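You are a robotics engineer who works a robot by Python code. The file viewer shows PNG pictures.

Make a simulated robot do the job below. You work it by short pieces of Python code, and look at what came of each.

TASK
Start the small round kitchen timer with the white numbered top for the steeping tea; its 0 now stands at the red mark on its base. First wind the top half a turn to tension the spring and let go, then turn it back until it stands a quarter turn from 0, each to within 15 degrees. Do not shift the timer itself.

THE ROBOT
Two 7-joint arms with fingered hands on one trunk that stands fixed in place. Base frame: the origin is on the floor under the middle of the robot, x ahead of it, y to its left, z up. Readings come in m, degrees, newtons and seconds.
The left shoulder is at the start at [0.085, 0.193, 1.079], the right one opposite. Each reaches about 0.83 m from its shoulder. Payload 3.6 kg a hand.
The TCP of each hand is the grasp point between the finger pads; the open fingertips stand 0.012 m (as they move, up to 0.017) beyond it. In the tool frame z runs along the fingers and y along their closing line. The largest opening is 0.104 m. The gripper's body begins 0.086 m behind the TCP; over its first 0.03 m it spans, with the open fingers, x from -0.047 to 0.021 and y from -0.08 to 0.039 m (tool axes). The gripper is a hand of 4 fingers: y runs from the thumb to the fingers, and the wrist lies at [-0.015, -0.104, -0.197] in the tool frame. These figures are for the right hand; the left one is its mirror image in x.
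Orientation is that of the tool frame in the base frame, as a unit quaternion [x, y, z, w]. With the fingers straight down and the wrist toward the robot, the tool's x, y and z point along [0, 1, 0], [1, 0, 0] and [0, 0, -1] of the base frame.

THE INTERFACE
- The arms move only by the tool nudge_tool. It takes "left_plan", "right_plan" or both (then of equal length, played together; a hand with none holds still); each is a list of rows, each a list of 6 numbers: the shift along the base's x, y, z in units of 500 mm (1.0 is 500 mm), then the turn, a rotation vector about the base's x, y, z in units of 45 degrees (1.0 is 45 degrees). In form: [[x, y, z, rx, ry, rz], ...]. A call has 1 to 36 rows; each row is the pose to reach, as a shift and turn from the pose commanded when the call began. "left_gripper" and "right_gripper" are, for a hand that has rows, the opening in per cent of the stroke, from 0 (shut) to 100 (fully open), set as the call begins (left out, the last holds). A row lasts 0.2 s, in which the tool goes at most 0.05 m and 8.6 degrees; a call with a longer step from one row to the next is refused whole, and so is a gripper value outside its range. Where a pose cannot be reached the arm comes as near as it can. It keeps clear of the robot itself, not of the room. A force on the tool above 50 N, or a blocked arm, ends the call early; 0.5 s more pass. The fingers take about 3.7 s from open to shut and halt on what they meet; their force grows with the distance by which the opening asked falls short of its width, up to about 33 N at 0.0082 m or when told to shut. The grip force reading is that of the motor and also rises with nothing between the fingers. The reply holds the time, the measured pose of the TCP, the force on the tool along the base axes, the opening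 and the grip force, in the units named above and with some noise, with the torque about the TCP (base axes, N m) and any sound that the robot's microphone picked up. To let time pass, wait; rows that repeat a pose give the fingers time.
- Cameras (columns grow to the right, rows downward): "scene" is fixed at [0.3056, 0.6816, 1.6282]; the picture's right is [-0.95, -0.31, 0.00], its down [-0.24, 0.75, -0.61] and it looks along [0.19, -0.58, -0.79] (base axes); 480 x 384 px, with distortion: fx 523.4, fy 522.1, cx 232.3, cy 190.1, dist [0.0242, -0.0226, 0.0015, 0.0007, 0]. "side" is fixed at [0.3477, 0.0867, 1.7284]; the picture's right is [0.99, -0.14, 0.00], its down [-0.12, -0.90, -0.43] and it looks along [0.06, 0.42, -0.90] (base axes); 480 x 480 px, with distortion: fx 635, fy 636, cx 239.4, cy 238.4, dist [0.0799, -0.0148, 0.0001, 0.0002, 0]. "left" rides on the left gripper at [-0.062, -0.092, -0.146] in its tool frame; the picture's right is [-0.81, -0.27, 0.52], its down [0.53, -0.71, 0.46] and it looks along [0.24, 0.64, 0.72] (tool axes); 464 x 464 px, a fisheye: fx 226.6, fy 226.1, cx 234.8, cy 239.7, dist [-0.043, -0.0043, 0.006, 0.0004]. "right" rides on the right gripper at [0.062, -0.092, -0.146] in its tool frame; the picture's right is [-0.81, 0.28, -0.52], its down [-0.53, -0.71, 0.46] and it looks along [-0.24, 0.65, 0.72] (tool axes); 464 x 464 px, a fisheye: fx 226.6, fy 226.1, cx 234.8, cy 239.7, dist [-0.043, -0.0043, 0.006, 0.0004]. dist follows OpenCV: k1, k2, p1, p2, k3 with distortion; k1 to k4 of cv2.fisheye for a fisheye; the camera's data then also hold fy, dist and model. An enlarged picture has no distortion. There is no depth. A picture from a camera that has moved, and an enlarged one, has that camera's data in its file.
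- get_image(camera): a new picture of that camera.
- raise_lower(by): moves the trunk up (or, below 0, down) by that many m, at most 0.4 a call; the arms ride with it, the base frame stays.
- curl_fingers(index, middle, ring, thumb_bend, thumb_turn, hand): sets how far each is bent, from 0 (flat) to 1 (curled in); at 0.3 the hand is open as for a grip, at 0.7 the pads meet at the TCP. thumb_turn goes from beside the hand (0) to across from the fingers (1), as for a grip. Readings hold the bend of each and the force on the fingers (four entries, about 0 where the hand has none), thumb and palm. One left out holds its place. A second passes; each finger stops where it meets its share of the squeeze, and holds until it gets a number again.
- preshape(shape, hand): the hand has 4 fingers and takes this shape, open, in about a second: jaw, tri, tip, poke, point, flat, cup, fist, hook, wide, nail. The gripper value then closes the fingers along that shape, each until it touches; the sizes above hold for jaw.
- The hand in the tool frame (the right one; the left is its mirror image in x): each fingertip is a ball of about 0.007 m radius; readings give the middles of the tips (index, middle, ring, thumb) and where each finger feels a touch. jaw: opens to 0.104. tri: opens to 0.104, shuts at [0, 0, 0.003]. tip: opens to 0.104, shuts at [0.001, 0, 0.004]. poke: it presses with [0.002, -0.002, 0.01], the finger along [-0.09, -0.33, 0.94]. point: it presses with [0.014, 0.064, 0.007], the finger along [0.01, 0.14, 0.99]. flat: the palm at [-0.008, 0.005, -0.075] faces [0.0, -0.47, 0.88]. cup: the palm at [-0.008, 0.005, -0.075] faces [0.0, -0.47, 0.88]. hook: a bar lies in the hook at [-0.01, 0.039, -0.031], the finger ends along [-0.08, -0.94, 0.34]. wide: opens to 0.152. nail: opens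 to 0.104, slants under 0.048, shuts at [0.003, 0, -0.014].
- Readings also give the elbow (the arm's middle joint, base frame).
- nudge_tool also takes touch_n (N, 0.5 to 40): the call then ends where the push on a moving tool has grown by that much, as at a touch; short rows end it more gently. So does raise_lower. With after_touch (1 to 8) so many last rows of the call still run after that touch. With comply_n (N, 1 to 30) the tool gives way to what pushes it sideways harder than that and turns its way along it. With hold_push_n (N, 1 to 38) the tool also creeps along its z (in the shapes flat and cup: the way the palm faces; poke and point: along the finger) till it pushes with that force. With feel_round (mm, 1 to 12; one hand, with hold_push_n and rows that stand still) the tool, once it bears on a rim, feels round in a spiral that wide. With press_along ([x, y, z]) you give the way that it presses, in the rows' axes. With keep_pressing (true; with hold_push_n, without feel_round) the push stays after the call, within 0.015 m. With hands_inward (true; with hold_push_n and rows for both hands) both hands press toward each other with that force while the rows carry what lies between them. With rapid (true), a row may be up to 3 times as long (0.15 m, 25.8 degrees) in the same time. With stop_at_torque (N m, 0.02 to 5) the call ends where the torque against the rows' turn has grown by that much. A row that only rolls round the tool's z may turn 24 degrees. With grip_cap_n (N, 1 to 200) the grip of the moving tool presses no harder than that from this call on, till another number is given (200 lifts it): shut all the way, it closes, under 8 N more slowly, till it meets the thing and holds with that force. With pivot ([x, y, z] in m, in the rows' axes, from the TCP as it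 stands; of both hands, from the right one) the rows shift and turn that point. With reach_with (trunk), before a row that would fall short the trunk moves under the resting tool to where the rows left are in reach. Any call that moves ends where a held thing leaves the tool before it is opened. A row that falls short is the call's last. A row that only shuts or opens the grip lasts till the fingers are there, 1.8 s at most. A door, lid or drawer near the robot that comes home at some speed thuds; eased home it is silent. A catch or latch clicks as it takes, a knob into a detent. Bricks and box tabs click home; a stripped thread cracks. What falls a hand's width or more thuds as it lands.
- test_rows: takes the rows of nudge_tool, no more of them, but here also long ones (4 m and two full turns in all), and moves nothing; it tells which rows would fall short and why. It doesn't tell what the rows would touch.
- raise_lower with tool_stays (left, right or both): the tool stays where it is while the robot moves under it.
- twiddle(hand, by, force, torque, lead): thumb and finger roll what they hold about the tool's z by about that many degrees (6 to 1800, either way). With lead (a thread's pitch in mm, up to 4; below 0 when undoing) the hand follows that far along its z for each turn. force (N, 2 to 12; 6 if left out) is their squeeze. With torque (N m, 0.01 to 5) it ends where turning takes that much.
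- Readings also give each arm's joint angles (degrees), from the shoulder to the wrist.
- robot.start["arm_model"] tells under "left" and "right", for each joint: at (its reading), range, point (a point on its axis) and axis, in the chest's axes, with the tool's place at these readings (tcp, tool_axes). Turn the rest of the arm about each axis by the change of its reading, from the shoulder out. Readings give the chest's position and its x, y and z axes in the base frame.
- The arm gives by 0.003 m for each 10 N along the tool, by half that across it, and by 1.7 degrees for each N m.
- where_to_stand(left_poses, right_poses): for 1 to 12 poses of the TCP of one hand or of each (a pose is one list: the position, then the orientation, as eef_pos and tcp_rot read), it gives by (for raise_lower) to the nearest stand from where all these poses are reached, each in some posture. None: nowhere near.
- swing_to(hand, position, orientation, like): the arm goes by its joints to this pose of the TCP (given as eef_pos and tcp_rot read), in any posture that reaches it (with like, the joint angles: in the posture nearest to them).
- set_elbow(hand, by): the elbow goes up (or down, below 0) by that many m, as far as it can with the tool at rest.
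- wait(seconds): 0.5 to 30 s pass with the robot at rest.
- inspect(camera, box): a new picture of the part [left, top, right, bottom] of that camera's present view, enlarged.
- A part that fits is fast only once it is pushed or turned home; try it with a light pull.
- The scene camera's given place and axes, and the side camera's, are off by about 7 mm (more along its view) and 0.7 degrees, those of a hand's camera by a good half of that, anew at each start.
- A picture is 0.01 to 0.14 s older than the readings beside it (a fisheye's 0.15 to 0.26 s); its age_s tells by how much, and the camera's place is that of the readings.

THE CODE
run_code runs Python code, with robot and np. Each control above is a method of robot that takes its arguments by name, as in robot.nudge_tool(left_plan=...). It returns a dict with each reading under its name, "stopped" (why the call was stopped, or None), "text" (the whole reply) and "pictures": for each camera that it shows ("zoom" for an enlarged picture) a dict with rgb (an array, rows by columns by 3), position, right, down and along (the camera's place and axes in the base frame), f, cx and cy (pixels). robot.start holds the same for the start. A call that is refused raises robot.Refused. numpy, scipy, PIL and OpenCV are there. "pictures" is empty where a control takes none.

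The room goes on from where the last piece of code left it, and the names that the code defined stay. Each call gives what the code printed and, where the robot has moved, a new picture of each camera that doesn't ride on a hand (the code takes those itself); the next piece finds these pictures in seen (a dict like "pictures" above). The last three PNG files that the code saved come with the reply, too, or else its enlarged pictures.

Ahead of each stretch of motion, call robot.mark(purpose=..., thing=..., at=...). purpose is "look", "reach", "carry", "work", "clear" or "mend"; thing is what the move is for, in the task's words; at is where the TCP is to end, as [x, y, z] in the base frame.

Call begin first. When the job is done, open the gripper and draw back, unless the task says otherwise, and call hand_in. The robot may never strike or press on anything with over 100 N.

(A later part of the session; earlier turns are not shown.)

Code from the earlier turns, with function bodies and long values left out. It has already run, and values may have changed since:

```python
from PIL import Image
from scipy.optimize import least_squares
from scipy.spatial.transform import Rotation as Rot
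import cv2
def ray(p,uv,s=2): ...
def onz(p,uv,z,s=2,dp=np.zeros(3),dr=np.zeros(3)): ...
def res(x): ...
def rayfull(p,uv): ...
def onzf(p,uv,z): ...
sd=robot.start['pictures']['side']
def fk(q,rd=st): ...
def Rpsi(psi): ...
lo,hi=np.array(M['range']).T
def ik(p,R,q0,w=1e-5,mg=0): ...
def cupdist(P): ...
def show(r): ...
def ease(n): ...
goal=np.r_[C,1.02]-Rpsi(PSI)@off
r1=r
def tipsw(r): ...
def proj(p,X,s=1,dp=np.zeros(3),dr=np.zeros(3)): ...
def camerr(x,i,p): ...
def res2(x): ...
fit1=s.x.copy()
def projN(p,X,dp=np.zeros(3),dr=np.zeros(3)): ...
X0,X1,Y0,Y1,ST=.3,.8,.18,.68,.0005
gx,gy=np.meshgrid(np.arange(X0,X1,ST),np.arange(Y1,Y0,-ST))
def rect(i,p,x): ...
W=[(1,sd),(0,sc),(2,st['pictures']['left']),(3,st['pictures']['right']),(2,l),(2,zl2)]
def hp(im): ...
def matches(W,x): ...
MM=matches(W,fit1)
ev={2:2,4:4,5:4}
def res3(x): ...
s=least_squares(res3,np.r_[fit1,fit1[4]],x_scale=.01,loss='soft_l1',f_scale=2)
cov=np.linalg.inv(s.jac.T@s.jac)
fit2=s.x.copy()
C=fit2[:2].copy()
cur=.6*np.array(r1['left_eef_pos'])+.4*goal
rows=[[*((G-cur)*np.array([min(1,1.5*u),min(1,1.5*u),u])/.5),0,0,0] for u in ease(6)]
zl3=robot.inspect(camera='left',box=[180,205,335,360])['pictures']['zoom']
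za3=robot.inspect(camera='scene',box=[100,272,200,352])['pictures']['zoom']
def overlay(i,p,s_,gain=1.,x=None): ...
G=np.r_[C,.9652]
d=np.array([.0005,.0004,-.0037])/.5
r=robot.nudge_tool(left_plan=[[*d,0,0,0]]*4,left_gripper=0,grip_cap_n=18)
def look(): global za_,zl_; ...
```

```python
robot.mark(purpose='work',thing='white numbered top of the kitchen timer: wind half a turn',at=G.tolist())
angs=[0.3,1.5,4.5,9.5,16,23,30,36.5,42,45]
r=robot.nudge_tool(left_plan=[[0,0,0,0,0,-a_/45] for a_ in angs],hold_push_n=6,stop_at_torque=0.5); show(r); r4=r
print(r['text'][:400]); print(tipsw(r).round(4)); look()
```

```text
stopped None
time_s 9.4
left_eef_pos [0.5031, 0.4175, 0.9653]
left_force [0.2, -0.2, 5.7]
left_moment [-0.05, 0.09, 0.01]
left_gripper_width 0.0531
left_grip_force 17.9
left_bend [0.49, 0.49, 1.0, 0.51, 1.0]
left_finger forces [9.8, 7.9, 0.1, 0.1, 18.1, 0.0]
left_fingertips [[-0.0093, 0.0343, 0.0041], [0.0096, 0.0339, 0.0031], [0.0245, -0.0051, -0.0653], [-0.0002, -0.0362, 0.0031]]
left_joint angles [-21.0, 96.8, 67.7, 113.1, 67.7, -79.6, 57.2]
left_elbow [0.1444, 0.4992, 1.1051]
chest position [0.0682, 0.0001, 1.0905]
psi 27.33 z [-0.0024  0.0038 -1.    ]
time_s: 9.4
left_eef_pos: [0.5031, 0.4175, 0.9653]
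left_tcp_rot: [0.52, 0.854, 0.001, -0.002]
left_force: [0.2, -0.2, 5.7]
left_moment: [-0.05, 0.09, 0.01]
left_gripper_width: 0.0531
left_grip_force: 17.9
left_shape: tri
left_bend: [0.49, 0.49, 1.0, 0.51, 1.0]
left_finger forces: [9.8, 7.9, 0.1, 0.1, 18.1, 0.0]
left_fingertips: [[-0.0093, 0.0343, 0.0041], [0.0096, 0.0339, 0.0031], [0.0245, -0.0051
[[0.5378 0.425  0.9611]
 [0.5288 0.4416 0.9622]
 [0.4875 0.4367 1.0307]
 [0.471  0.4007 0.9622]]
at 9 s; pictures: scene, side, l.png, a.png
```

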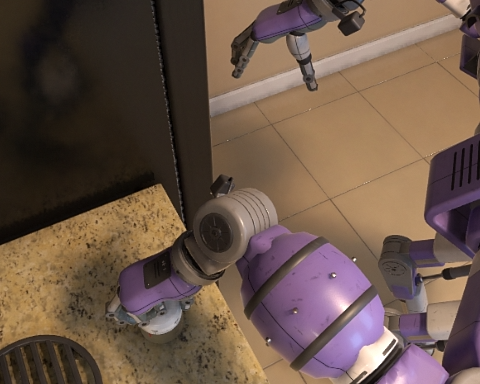

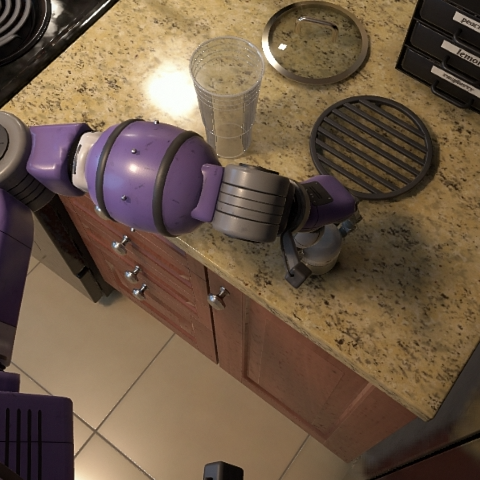

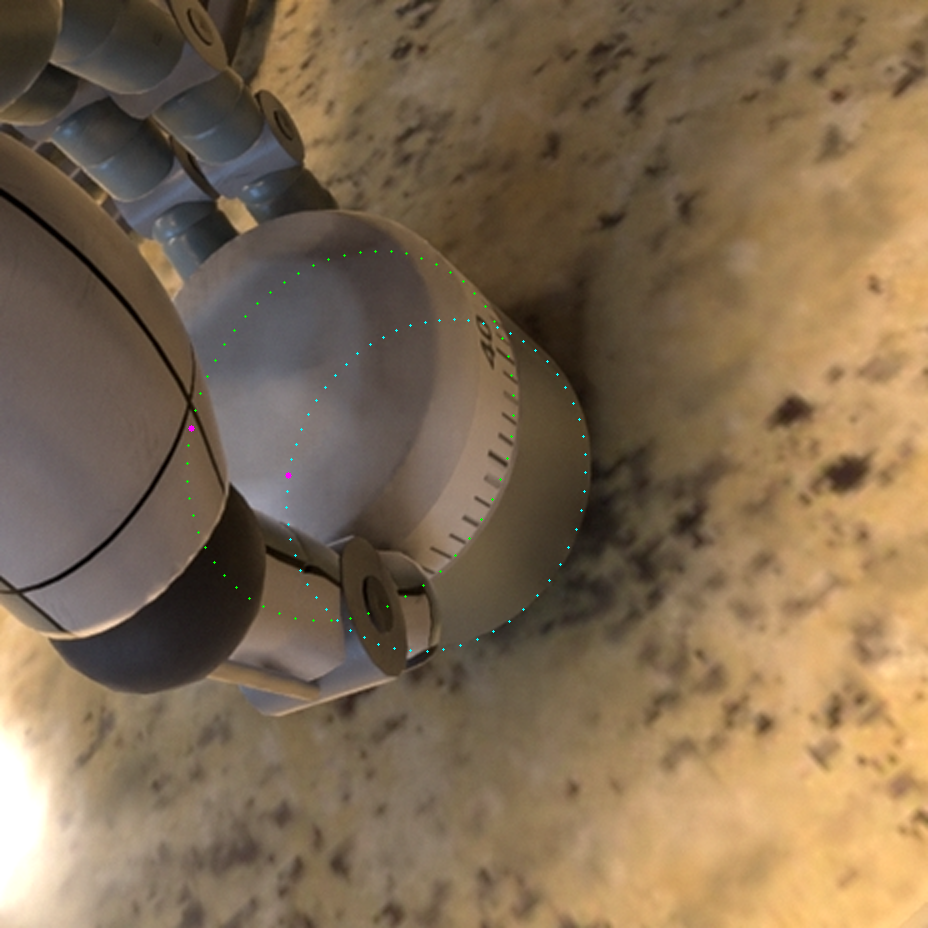

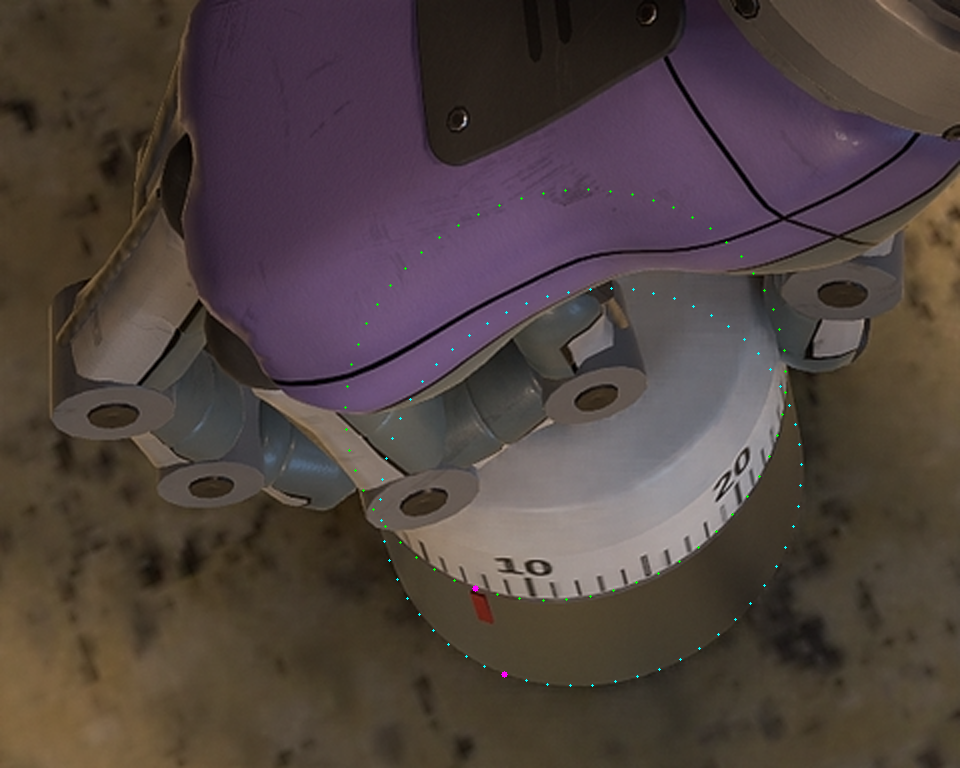

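```python
dp,dr=camerr(fit2,1,sd)
def onzc(uv,z):
    d=Rot.from_rotvec(dr).apply(rayfull(sd,uv)); o=sd['position']+dp; return o+d*(z-o[2])/d[2]
cb=onzc((229,139),.918); print(cb)
for z in (1.07,1.08,1.09,1.1): print(z,onzc((227,66),z).round(3),onzc((227,94),z).round(3),onzc((264,66),z).round(3))
cup=cb[:2]
P=fk(np.array(r['left_joint angles']),r)[2]
print(projN(sd,np.array([P[3],P[4],P[5]]),dp,dr).round(0), 'forearm width',np.linalg.norm(onzc((155,121),1.14)-onzc((145,233),1.14)))
q=np.array(r['left_joint angles'])
for psi in range(27,-109,-15):
    q,e=ik(G,Rpsi(psi),q,mg=2); P=fk(q)[2]
    print(psi,q.round(0),round(e,4),P[3].round(3),P[5].round(3),round(cupdist(P),3))
inc=np.r_[2,4.5,6.5,[7.8]*14,6.3,4.5,2]; print(inc.sum())
rows=[[0,0,0,0,0,-a_/45] for a_ in np.cumsum(inc)]
print(robot.test_rows(left_plan=rows)['text'])
```

```text
[0.41114456 0.62374853 0.918     ]
1.07 [0.411 0.634 1.07 ] [0.405 0.59  1.07 ] [0.459 0.627 1.07 ]
1.08 [0.41  0.625 1.08 ] [0.404 0.582 1.08 ] [0.457 0.619 1.08 ]
1.09 [0.409 0.617 1.09 ] [0.403 0.574 1.09 ] [0.455 0.611 1.09 ]
1.1 [0.408 0.609 1.1  ] [0.403 0.567 1.1  ] [0.453 0.603 1.1  ]
[[  6. 162.]
 [ 86. 158.]
 [251. 202.]] forearm width 0.13719107094305028
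27 [-21.  97.  68. 113.  68. -79.  57.] 0.0 [0.143 0.5   1.107] [0.403 0.385 1.162] 0.182
12 [-21.  94.  68. 110.  75. -72.  38.] 0.0 [0.131 0.503 1.099] [0.398 0.412 1.162] 0.168
-3 [-21.  93.  69. 106.  85. -67.  17.] 0.0 [0.126 0.503 1.095] [0.4   0.44  1.162] 0.149
-18 [-22.  94.  69. 100.  97. -66.  -5.] 0.0 [0.129 0.503 1.097] [0.409 0.466 1.162] 0.128
-33 [-24.  96.  69.  92. 110. -68. -26.] 0.0 [0.141 0.501 1.103] [0.424 0.489 1.162] 0.11
-48 [-26. 100.  70.  84. 120. -73. -46.] 0.0 [0.16  0.496 1.111] [0.445 0.507 1.162] 0.096
-63 [-30. 105.  71.  75. 128. -81. -64.] 0.0 [0.185 0.487 1.119] [0.469 0.519 1.162] 0.09
-78 [-33. 111.  72.  66. 132. -91. -80.] 0.0 [0.214 0.475 1.125] [0.496 0.525 1.162] 0.091
-93 [ -36.  117.   73.   57.  134. -101.  -94.] 0.0 [0.244 0.459 1.129] [0.524 0.523 1.162] 0.098
-108 [ -38.  123.   73.   49.  133. -110. -109.] 0.0 [0.272 0.439 1.132] [0.55  0.514 1.162] 0.113
135.0
every row is in reach
left fingertips at the last pose, as now bent (base frame): [[0.483, 0.389, 0.957], [0.5, 0.383, 0.958], [0.528, 0.415, 1.026], [0.514, 0.453, 0.958]]
at 9 s; pictures: scene, side
```

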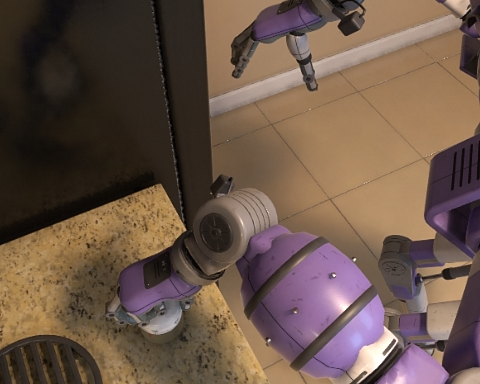

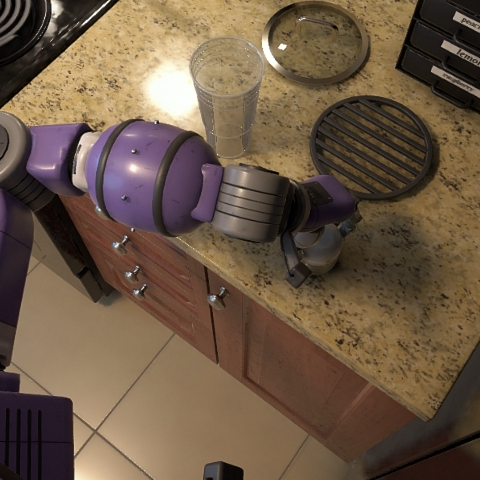

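```python
prof=[(0,.04),(.1,.055),(.25,.066),(.4,.069),(.55,.066),(.7,.055),(.8,.04),(1,.055)]
def gap(P):
    ax=(P[5]-P[4]); L=np.linalg.norm(ax); ax/=L
    e1=np.cross(ax,[0,0,1]); e1/=np.linalg.norm(e1); e2=np.cross(ax,e1); best=9
    for t in np.linspace(0,1,21):
        rr=np.interp(t,*zip(*prof)); an=np.linspace(0,2*np.pi,72)
        X=P[4]+ax*L*t+rr*(np.outer(np.cos(an),e1)+np.outer(np.sin(an),e2))
        best=min(best,np.hypot(np.maximum(0,np.linalg.norm(X[:,:2]-cup,axis=1)-.048),np.maximum(0,X[:,2]-1.085)).min())
    return best
def ik_el(psi,ez,q0):
    def f(q):
        t,T,P=fk(q); return np.r_[(t-G),.2*Rot.from_matrix(T@Rpsi(psi).T).as_rotvec(),.02*(P[3][2]-ez)]
    s=least_squares(f,np.clip(q0,lo+1,hi-1),bounds=(lo,hi)); return s.x
for ez in (1.04,1.08,1.12,1.16):
    q=np.array(r['left_joint angles']); o=[]
    for psi in range(27,-109,-15):
        q=ik_el(psi,ez,q); o.append(round(gap(fk(q)[2]),3))
    print(ez,[float(v) for v in o])
```

```text
1.04 [0.099, 0.091, 0.078, 0.061, 0.043, 0.025, 0.012, 0.005, 0.01, 0.03]
1.08 [0.099, 0.091, 0.078, 0.061, 0.043, 0.025, 0.013, 0.007, 0.011, 0.03]
1.12 [0.107, 0.098, 0.085, 0.07, 0.053, 0.036, 0.024, 0.019, 0.021, 0.034]
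1.16 [0.117, 0.108, 0.095, 0.08, 0.063, 0.049, 0.038, 0.034, 0.039, 0.05]
at 9 s; pictures: none, as the robot has not moved
```

```python
robot.mark(purpose='work',thing='white numbered top of the kitchen timer: wind half a turn',at=G.tolist())
r=robot.set_elbow(hand='left',by=0.05); show(r)
q=np.array(r['left_joint angles']); o=[]
for psi in range(27,-109,-15):
    q,e=ik(G,Rpsi(psi),q,mg=2); o.append(float(round(gap(fk(q)[2]),3)))
print(o)
t=robot.test_rows(left_plan=rows)['text']; print(t)
if r['stopped'] is None and min(o)>.028 and t.startswith('every') and r['left_finger forces'][4]>8:
    r=robot.nudge_tool(left_plan=rows,hold_push_n=6,stop_at_torque=0.5); show(r); r5=r
    print(tipsw(r).round(4)); print([ln for ln in r['text'].split('\n') if 'sound' in ln or 'touch' in ln])
look()
zb_=robot.inspect(camera='side',box=[278,205,358,285])['pictures']['zoom']; overlay(1,zb_,2,1.5).save('b.png')
```

```text
stopped None
time_s 10.8
left_eef_pos [0.5033, 0.4173, 0.9653]
left_force [-0.1, 0.7, 6.1]
left_moment [-0.08, 0.1, 0.06]
left_gripper_width 0.0528
left_grip_force 17.7
left_bend [0.5, 0.49, 1.0, 0.51, 1.0]
left_finger forces [9.5, 8.4, 0.0, 0.0, 18.1, 0.0]
left_fingertips [[-0.0093, 0.0343, 0.0041], [0.0096, 0.0339, 0.0031], [0.0245, -0.0051, -0.0653], [-0.0002, -0.0362, 0.0031]]
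left_joint angles [17.0, 103.4, 23.4, 113.1, 72.7, -70.1, 60.1]
left_elbow [0.135, 0.4935, 1.1508]
chest position [0.0683, 0.0001, 1.0904]
psi 26.81 z [ 0.001   0.0017 -1.    ]
[0.115, 0.1, 0.084, 0.069, 0.056, 0.045, 0.037, 0.035, 0.04, 0.051]
every row is in reach
left fingertips at the last pose, as now bent (base frame): [[0.483, 0.389, 0.957], [0.5, 0.383, 0.958], [0.528, 0.415, 1.026], [0.514, 0.453, 0.958]]
stopped None
time_s 15.3
left_eef_pos [0.5024, 0.4179, 0.9627]
left_force [-0.2, 0.3, 6.7]
left_moment [-0.03, 0.01, 0.02]
left_gripper_width 0.0524
left_grip_force 17.7
left_bend [0.49, 0.49, 1.0, 0.52, 1.0]
left_finger forces [9.6, 8.1, 0.0, 0.0, 18.2, 0.0]
left_fingertips [[-0.008, 0.0342, 0.0036], [0.0093, 0.0348, 0.0038], [0.0264, -0.0034, -0.0655], [-0.0015, -0.036, 0.0034]]
left_joint angles [-25.5, 126.9, 44.0, 49.7, 149.5, -104.2, -116.2]
left_elbow [0.2715, 0.4306, 1.1668]
chest position [0.0683, 0.0002, 1.0904]
psi -107.83 z [ 0.0046  0.0033 -1.    ]
[[0.4843 0.3878 0.9589]
 [0.5006 0.3819 0.9588]
 [0.5283 0.4128 1.0283]
 [0.512  0.4526 0.9595]]
['left_touch: [[-0.0085, 0.0293, 0.0031], [0.0083, 0.0305, 0.0035], -, [-0.0001, -0.0309, 0.0028]]']
at 15 s; pictures: scene, side, l.png, a.png, b.png
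```

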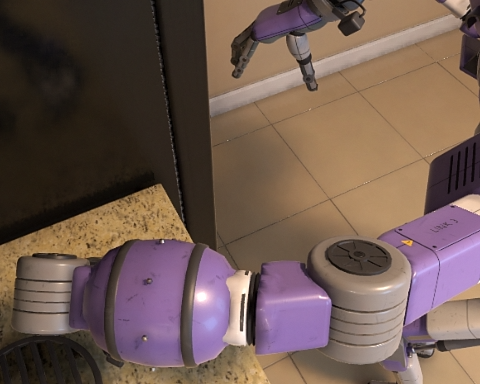

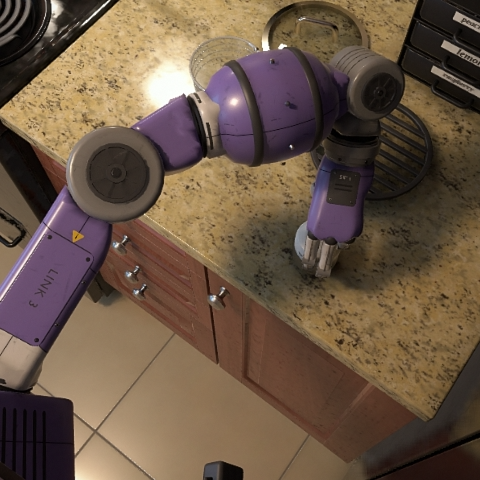

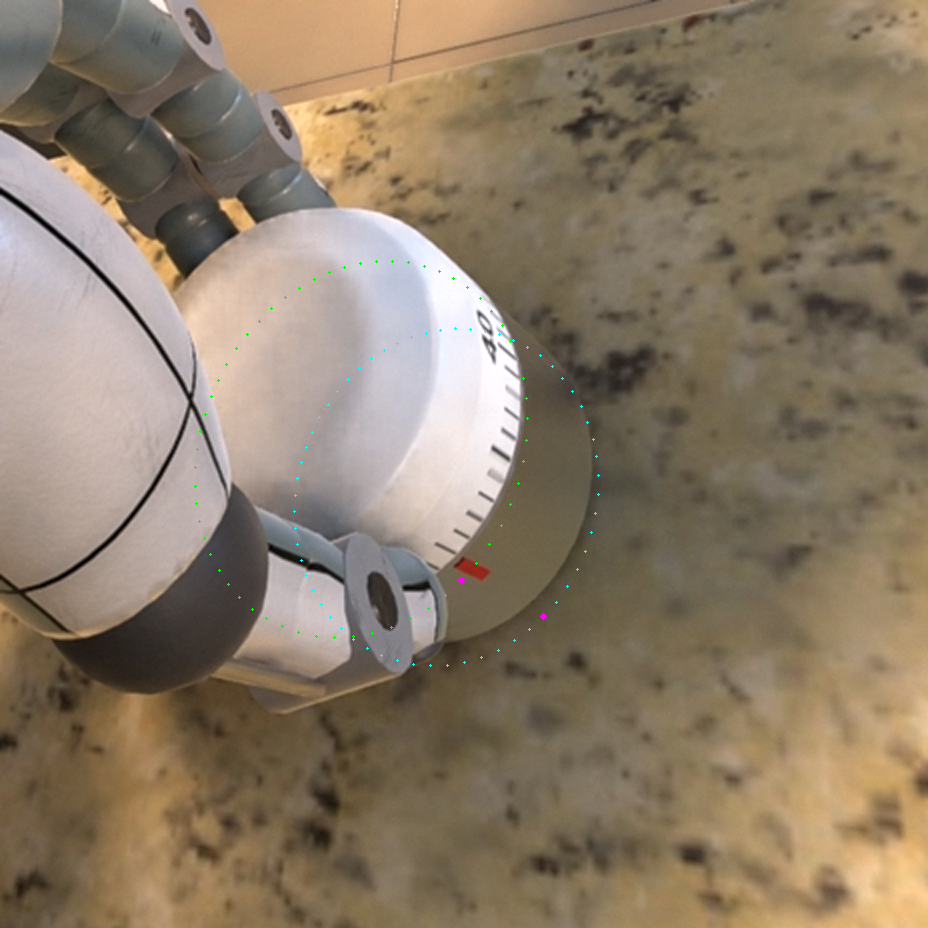

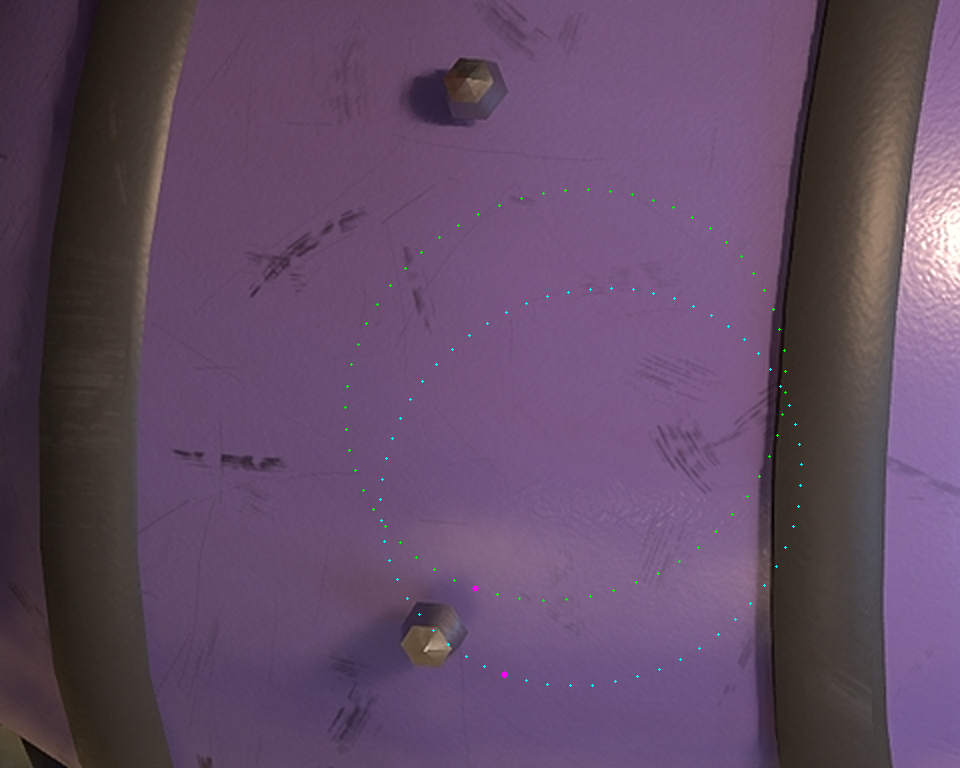

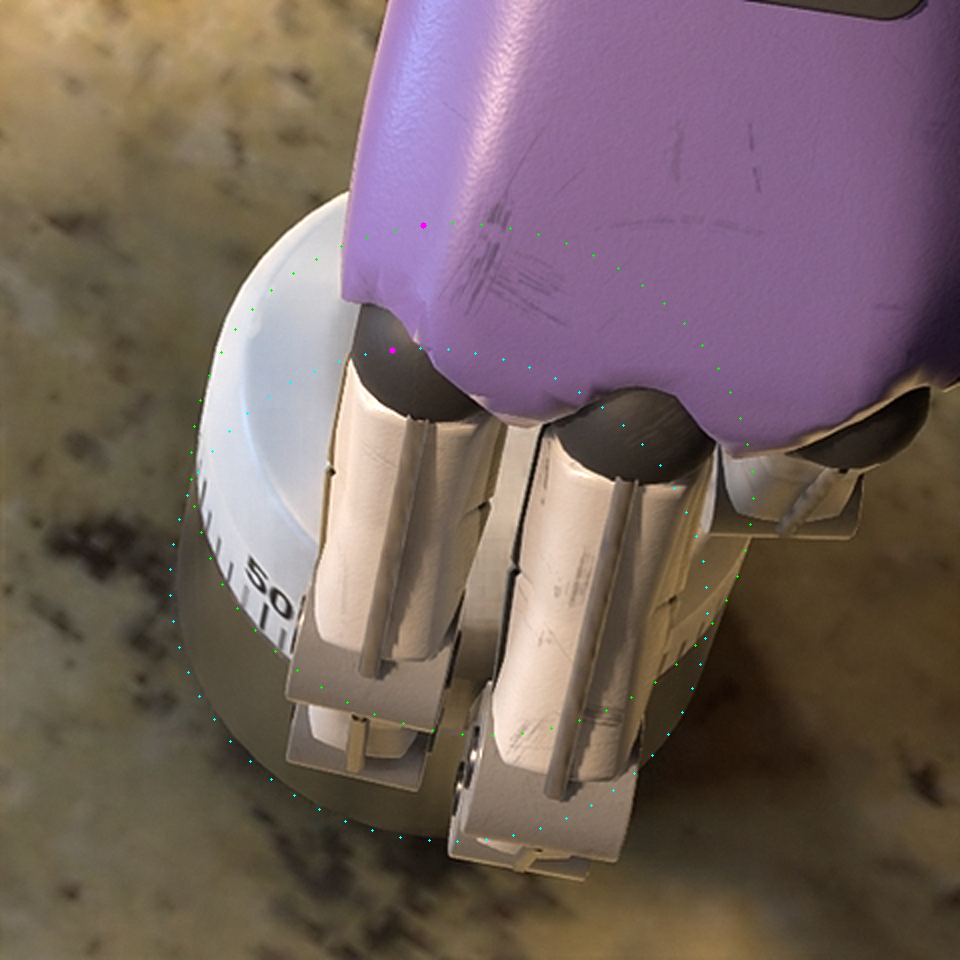

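```python
robot.mark(purpose='clear',thing='white numbered top of the kitchen timer: let go after winding',at=G.tolist())
r=robot.nudge_tool(left_plan=[[0,0,.001/.5,0,0,0]]+[[0,0,.002/.5,0,0,0]]*5,left_gripper=85); show(r); r6=r
print(r['text'])
zl_=robot.inspect(camera='left',box=[180,205,335,360])['pictures']['zoom']; overlay(2,zl_,2,1.3).save('l.png')
zb_=robot.inspect(camera='side',box=[278,205,358,285])['pictures']['zoom']; overlay(1,zb_,2,1.5).save('b.png')
```

```text
stopped None
time_s 16.9
left_eef_pos [0.5016, 0.418, 0.9619]
left_force [-0.2, -0.9, -0.1]
left_moment [0.01, 0.02, 0.03]
left_gripper_width 0.0892
left_grip_force 0.0
left_bend [0.36, 0.36, 0.95, 0.36, 0.98]
left_finger forces [0.0, 0.0, 0.0, 0.0, 0.0, 0.0]
left_fingertips [[-0.0085, 0.0509, 0.0032], [0.0082, 0.0508, 0.0038], [0.0258, -0.0072, -0.0555], [0.0001, -0.0529, 0.0025]]
left_joint angles [-25.5, 126.8, 44.0, 50.0, 149.3, -104.1, -116.1]
left_elbow [0.2697, 0.4302, 1.1637]
chest position [0.0686, 0.0004, 1.0904]
psi -108.19 z [ 6.e-04  4.e-03 -1.e+00]
time_s: 16.9
left_eef_pos: [0.5016, 0.418, 0.9619]
left_tcp_rot: [0.987, -0.158, 0.0, -0.002]
left_force: [-0.2, -0.9, -0.1]
left_mean force: [0.02, 0.04, 0.02]
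left_moment: [0.01, 0.02, 0.03]
left_gripper_width: 0.0892
left_grip_force: 0.0
left_shape: tri
left_bend: [0.36, 0.36, 0.95, 0.36, 0.98]
left_finger forces: [0.0, 0.0, 0.0, 0.0, 0.0, 0.0]
left_fingertips: [[-0.0085, 0.0509, 0.0032], [0.0082, 0.0508, 0.0038], [0.0258, -0.0072, -0.0555], [0.0001, -0.0529, 0.0025]]
left_joint angles: [-25.5, 126.8, 44.0, 50.0, 149.3, -104.1, -116.1]
left_elbow: [0.2697, 0.4302, 1.1637]
right_eef_pos: [0.445, 0.058, 1.0877]
right_tcp_rot: [0.707, 0.707, 0.001, 0.0]
right_force: [-0.6, -0.6, -0.2]
right_mean force: [-0.26, -0.4, 0.06]
right_moment: [-0.04, -0.01, 0.0]
right_gripper_width: 0.1036
right_grip_force: 0.1
right_shape: jaw
right_bend: [0.3, 0.3, 0.3, 0.3, 0.97]
right_finger forces: [0.0, 0.0, 0.1, 0.0, 0.1, 0.0]
right_fingertips: [[0.0058, 0.0577, 0.0032], [-0.011, 0.059, 0.004], [-0.0275, 0.0587, 0.0002], [0.0002, -0.0605, 0.0017]]
right_joint angles: [146.4, 12.6, -72.9, 107.1, -100.0, 107.1, -89.2]
right_elbow: [0.3697, -0.232, 1.2042]
left joints allow a turn about the tool's z of: [40.0, -280.0]
trunk travel left (down, up): [-0.309, 0.227]
chest position: [0.0686, 0.0004, 1.0904]
chest axes: [[0.8308, 0.0, -0.5566], [0.0, 1.0, 0.0], [0.5566, 0.0, 0.8308]]
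at 17 s; pictures: scene, side, l.png, b.png
```

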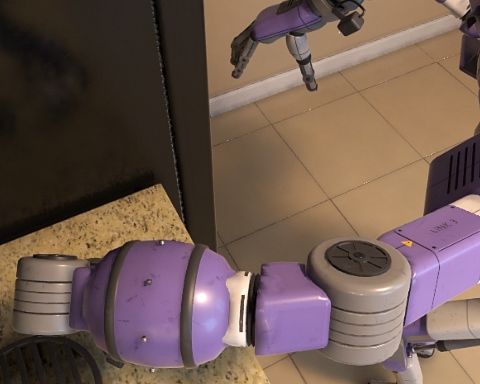

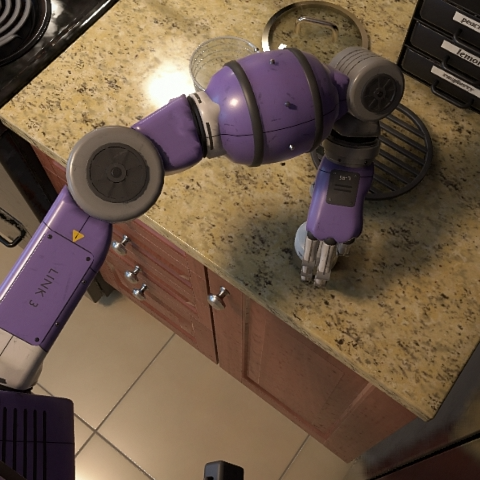

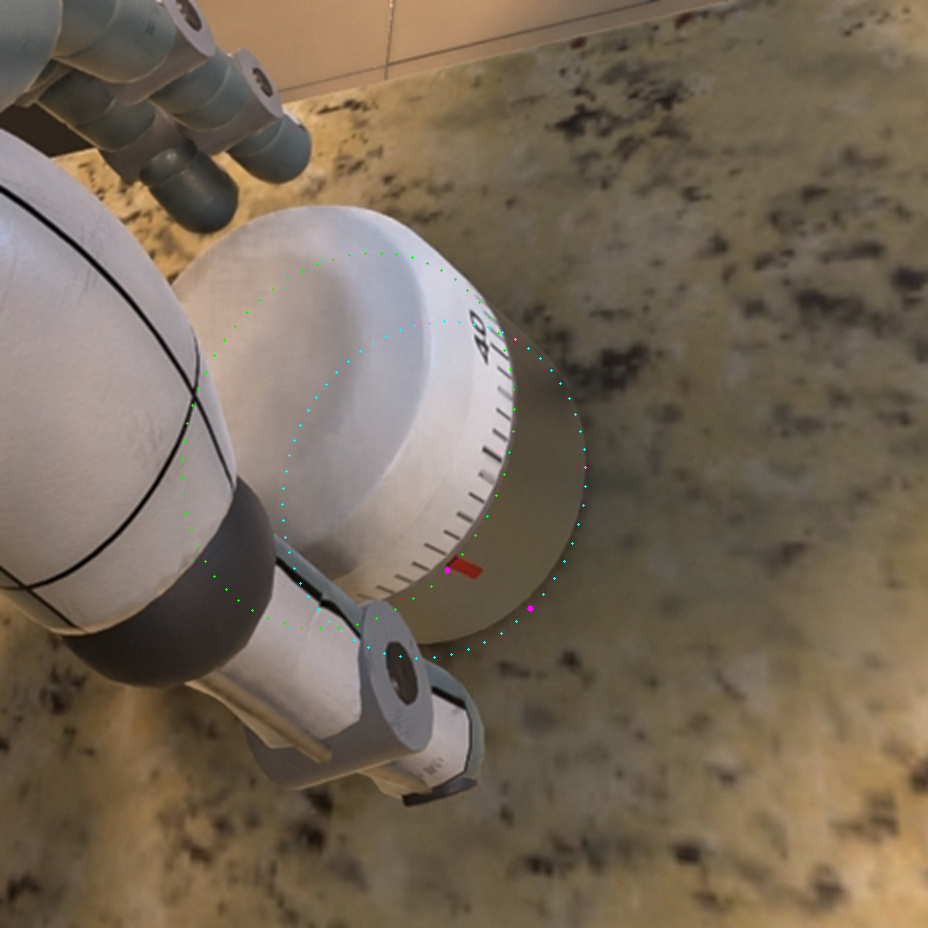

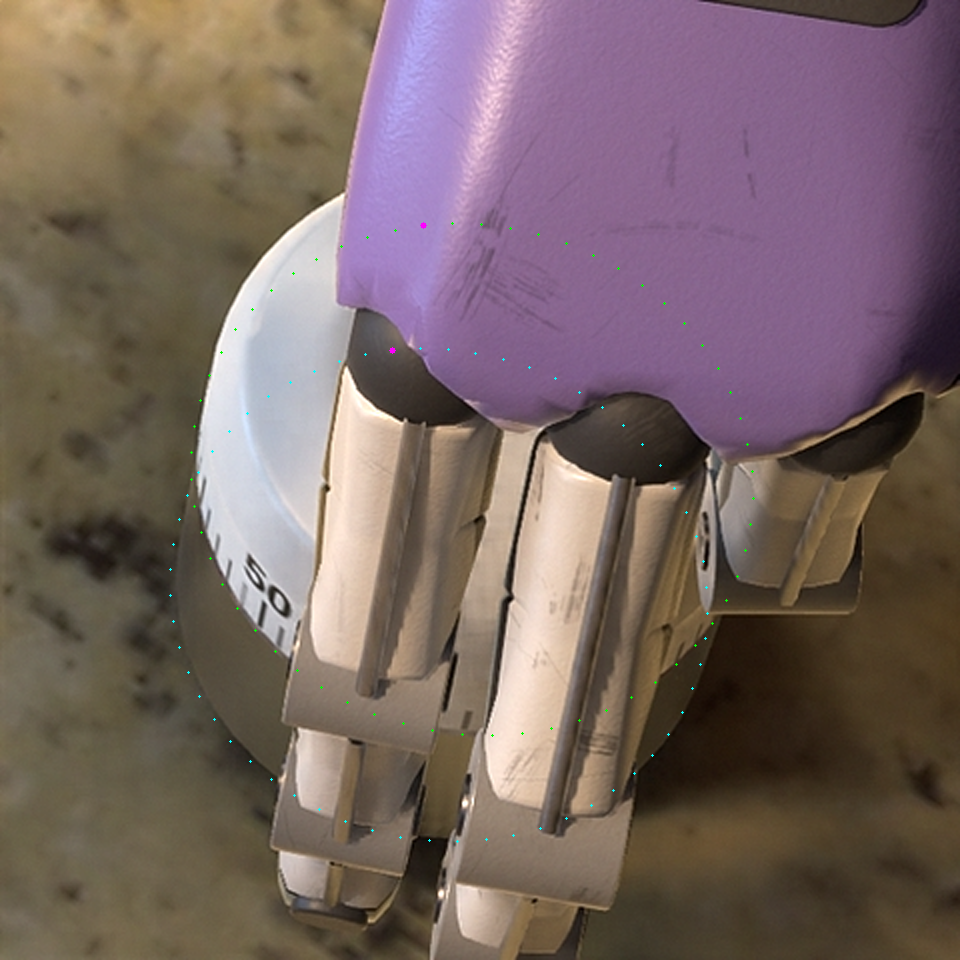

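```python
robot.mark(purpose='reach',thing='white numbered top of the kitchen timer',at=G.tolist())
r=robot.nudge_tool(left_plan=[[.0008/.5,0,.001/.5,0,0,0]]*2,left_gripper=0,grip_cap_n=18); show(r); r7=r
ff=r['left_finger forces']
inc=np.r_[.4,1.6,4,6,[7.5]*9,5.5,3.5,1.5]; print(inc.sum())
rows=[[0,0,0,0,0,a_/45] for a_ in np.cumsum(inc)]
if r['stopped'] is None and ff[4]>8 and min(ff[:2])>3:
    robot.mark(purpose='work',thing='white numbered top of the kitchen timer: turn back to a quarter turn',at=G.tolist())
    r=robot.nudge_tool(left_plan=rows,hold_push_n=6,stop_at_torque=0.5); show(r); r8=r
look()
zb_=robot.inspect(camera='side',box=[278,205,358,285])['pictures']['zoom']; overlay(1,zb_,2,1.5).save('b.png')
```

```text
stopped None
time_s 17.8
left_eef_pos [0.5032, 0.4195, 0.964]
left_force [-0.5, 1.1, 0.4]
left_moment [-0.01, 0.01, 0.01]
left_gripper_width 0.0724
left_grip_force 0.0
left_bend [0.43, 0.42, 0.95, 0.42, 0.99]
left_finger forces [0.0, 0.0, 0.0, 0.0, 0.0, 0.0]
left_fingertips [[-0.0091, 0.042, 0.0038], [0.0087, 0.0446, 0.0045], [0.0251, -0.0069, -0.0552], [0.0011, -0.0439, 0.0038]]
left_joint angles [-25.7, 127.1, 44.1, 49.4, 149.5, -104.4, -116.3]
left_elbow [0.2705, 0.4288, 1.1634]
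chest position [0.0686, 0.0004, 1.0904]
psi -108.19 z [ 6.e-04  4.e-03 -1.e+00]
90.0
at 18 s; pictures: scene, side, l.png, a.png, b.png
```

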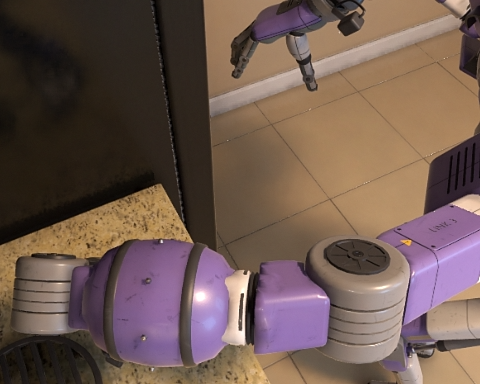

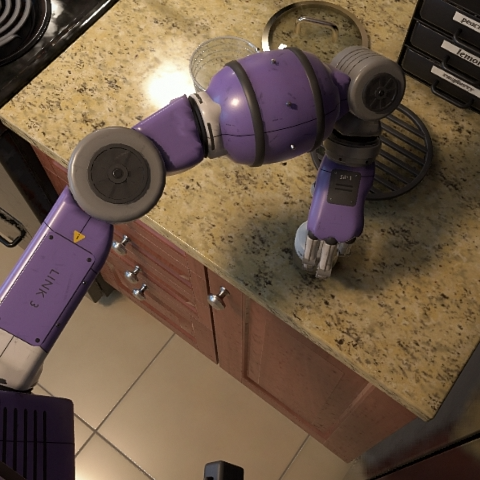

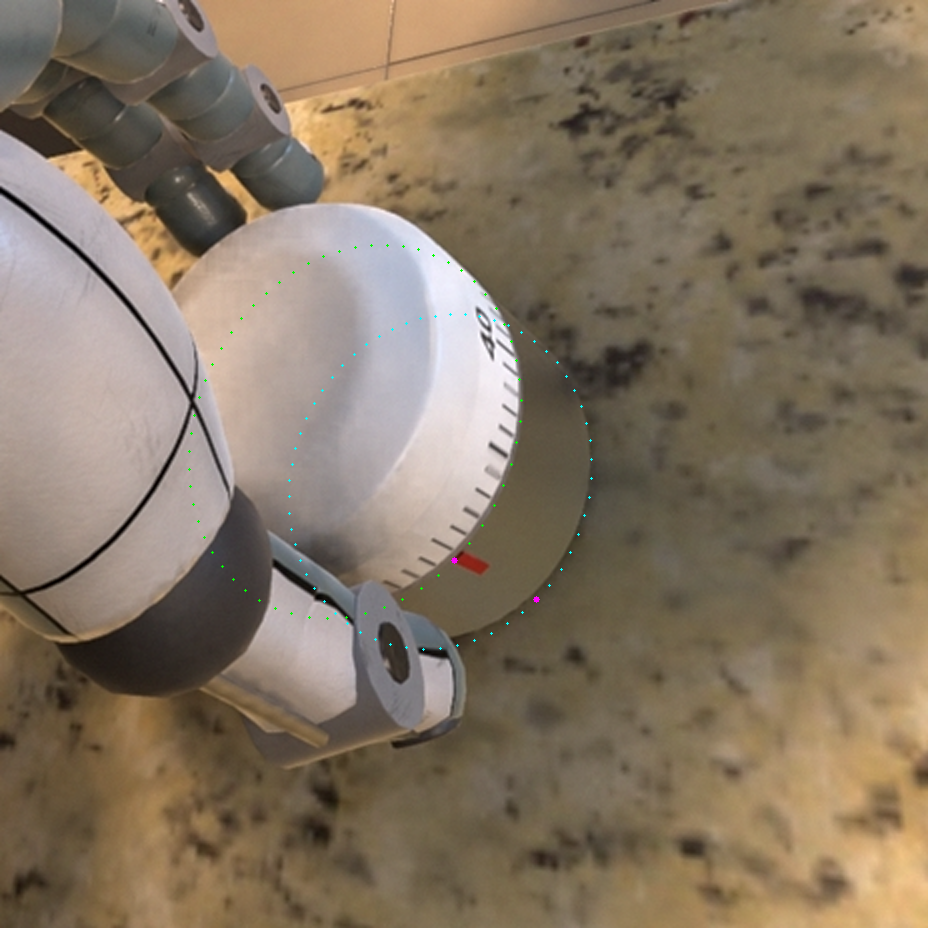

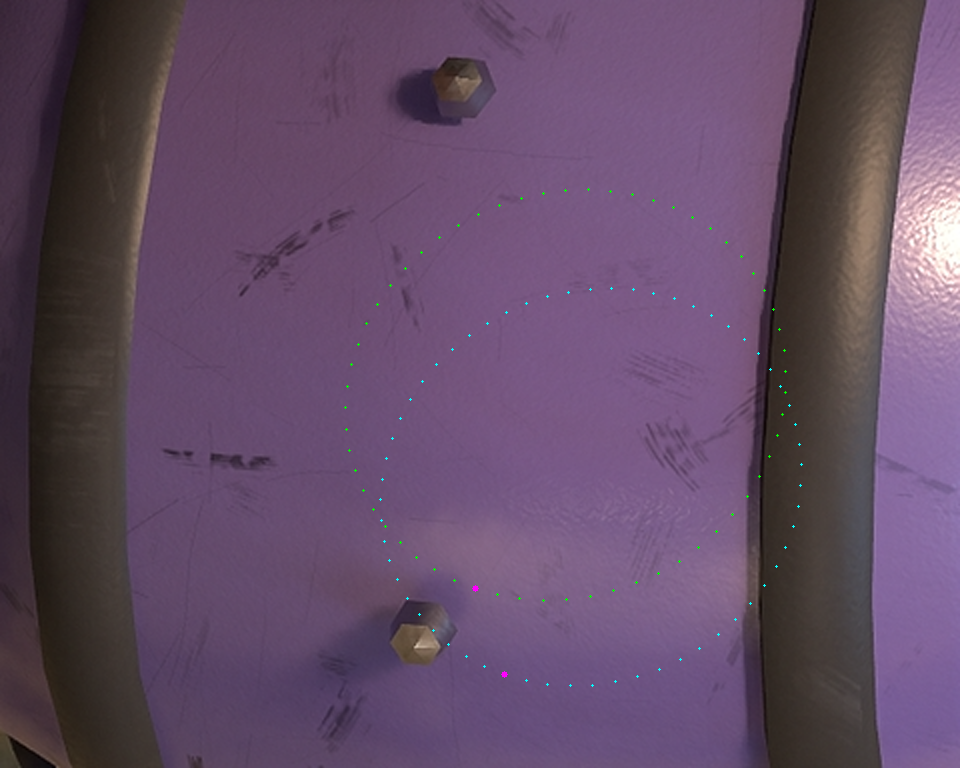

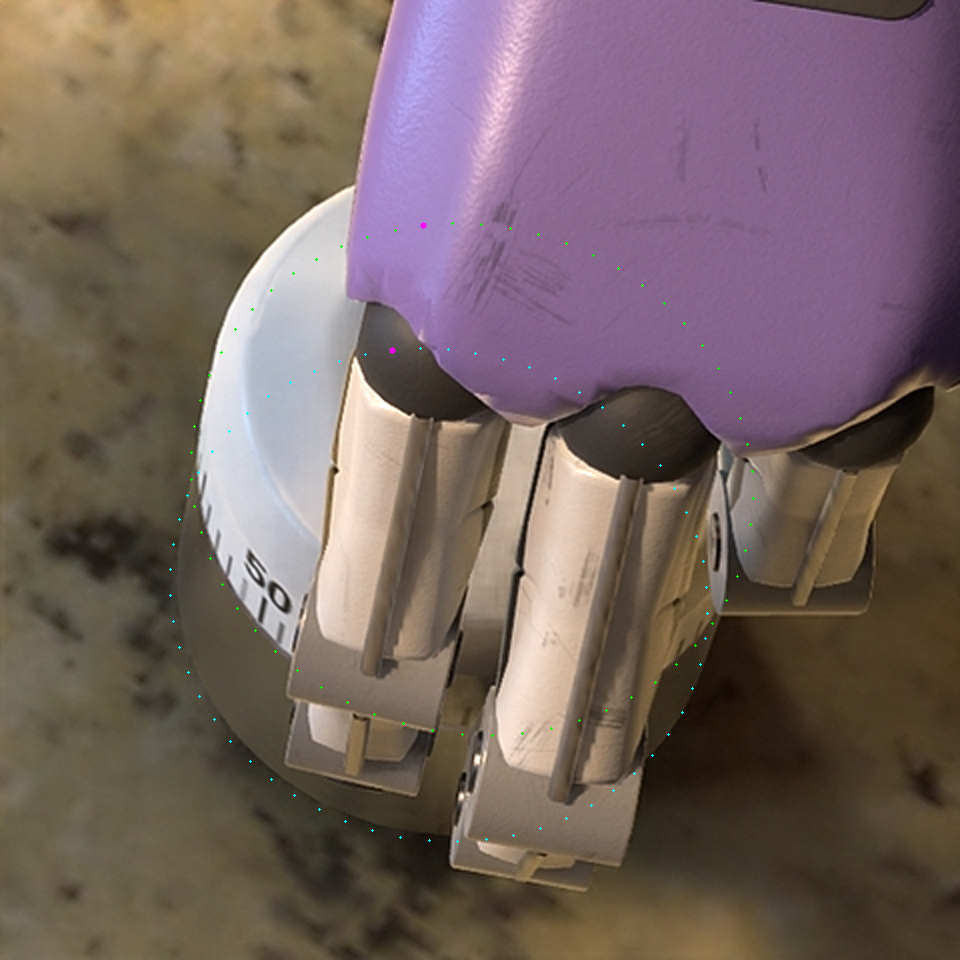

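```python
robot.mark(purpose='work',thing='white numbered top of the kitchen timer: turn back to a quarter turn',at=G.tolist())
r=robot.nudge_tool(left_plan=rows,hold_push_n=6,stop_at_torque=0.5); show(r); r8=r
look()
zb_=robot.inspect(camera='side',box=[278,205,358,285])['pictures']['zoom']; overlay(1,zb_,2,1.5).save('b.png')
```

```text
stopped None
time_s 21.8
left_eef_pos [0.503, 0.4183, 0.9628]
left_force [0.8, 2.1, 6.3]
left_moment [0.06, 0.12, -0.03]
left_gripper_width 0.0525
left_grip_force 18.1
left_bend [0.5, 0.5, 1.0, 0.5, 1.0]
left_finger forces [9.2, 9.0, 0.1, 0.1, 17.3, 0.0]
left_fingertips [[-0.0087, 0.033, 0.0042], [0.0087, 0.0342, 0.0039], [0.0255, -0.0043, -0.0648], [-0.0003, -0.0374, 0.003]]
left_joint angles [15.8, 96.6, 27.1, 100.1, 101.0, -60.7, -6.0]
left_elbow [0.126, 0.5029, 1.1153]
chest position [0.0683, 0.0003, 1.0904]
psi -18.39 z [ 0.0025  0.0068 -1.    ]
at 22 s; pictures: scene, side, l.png, a.png, b.png
```

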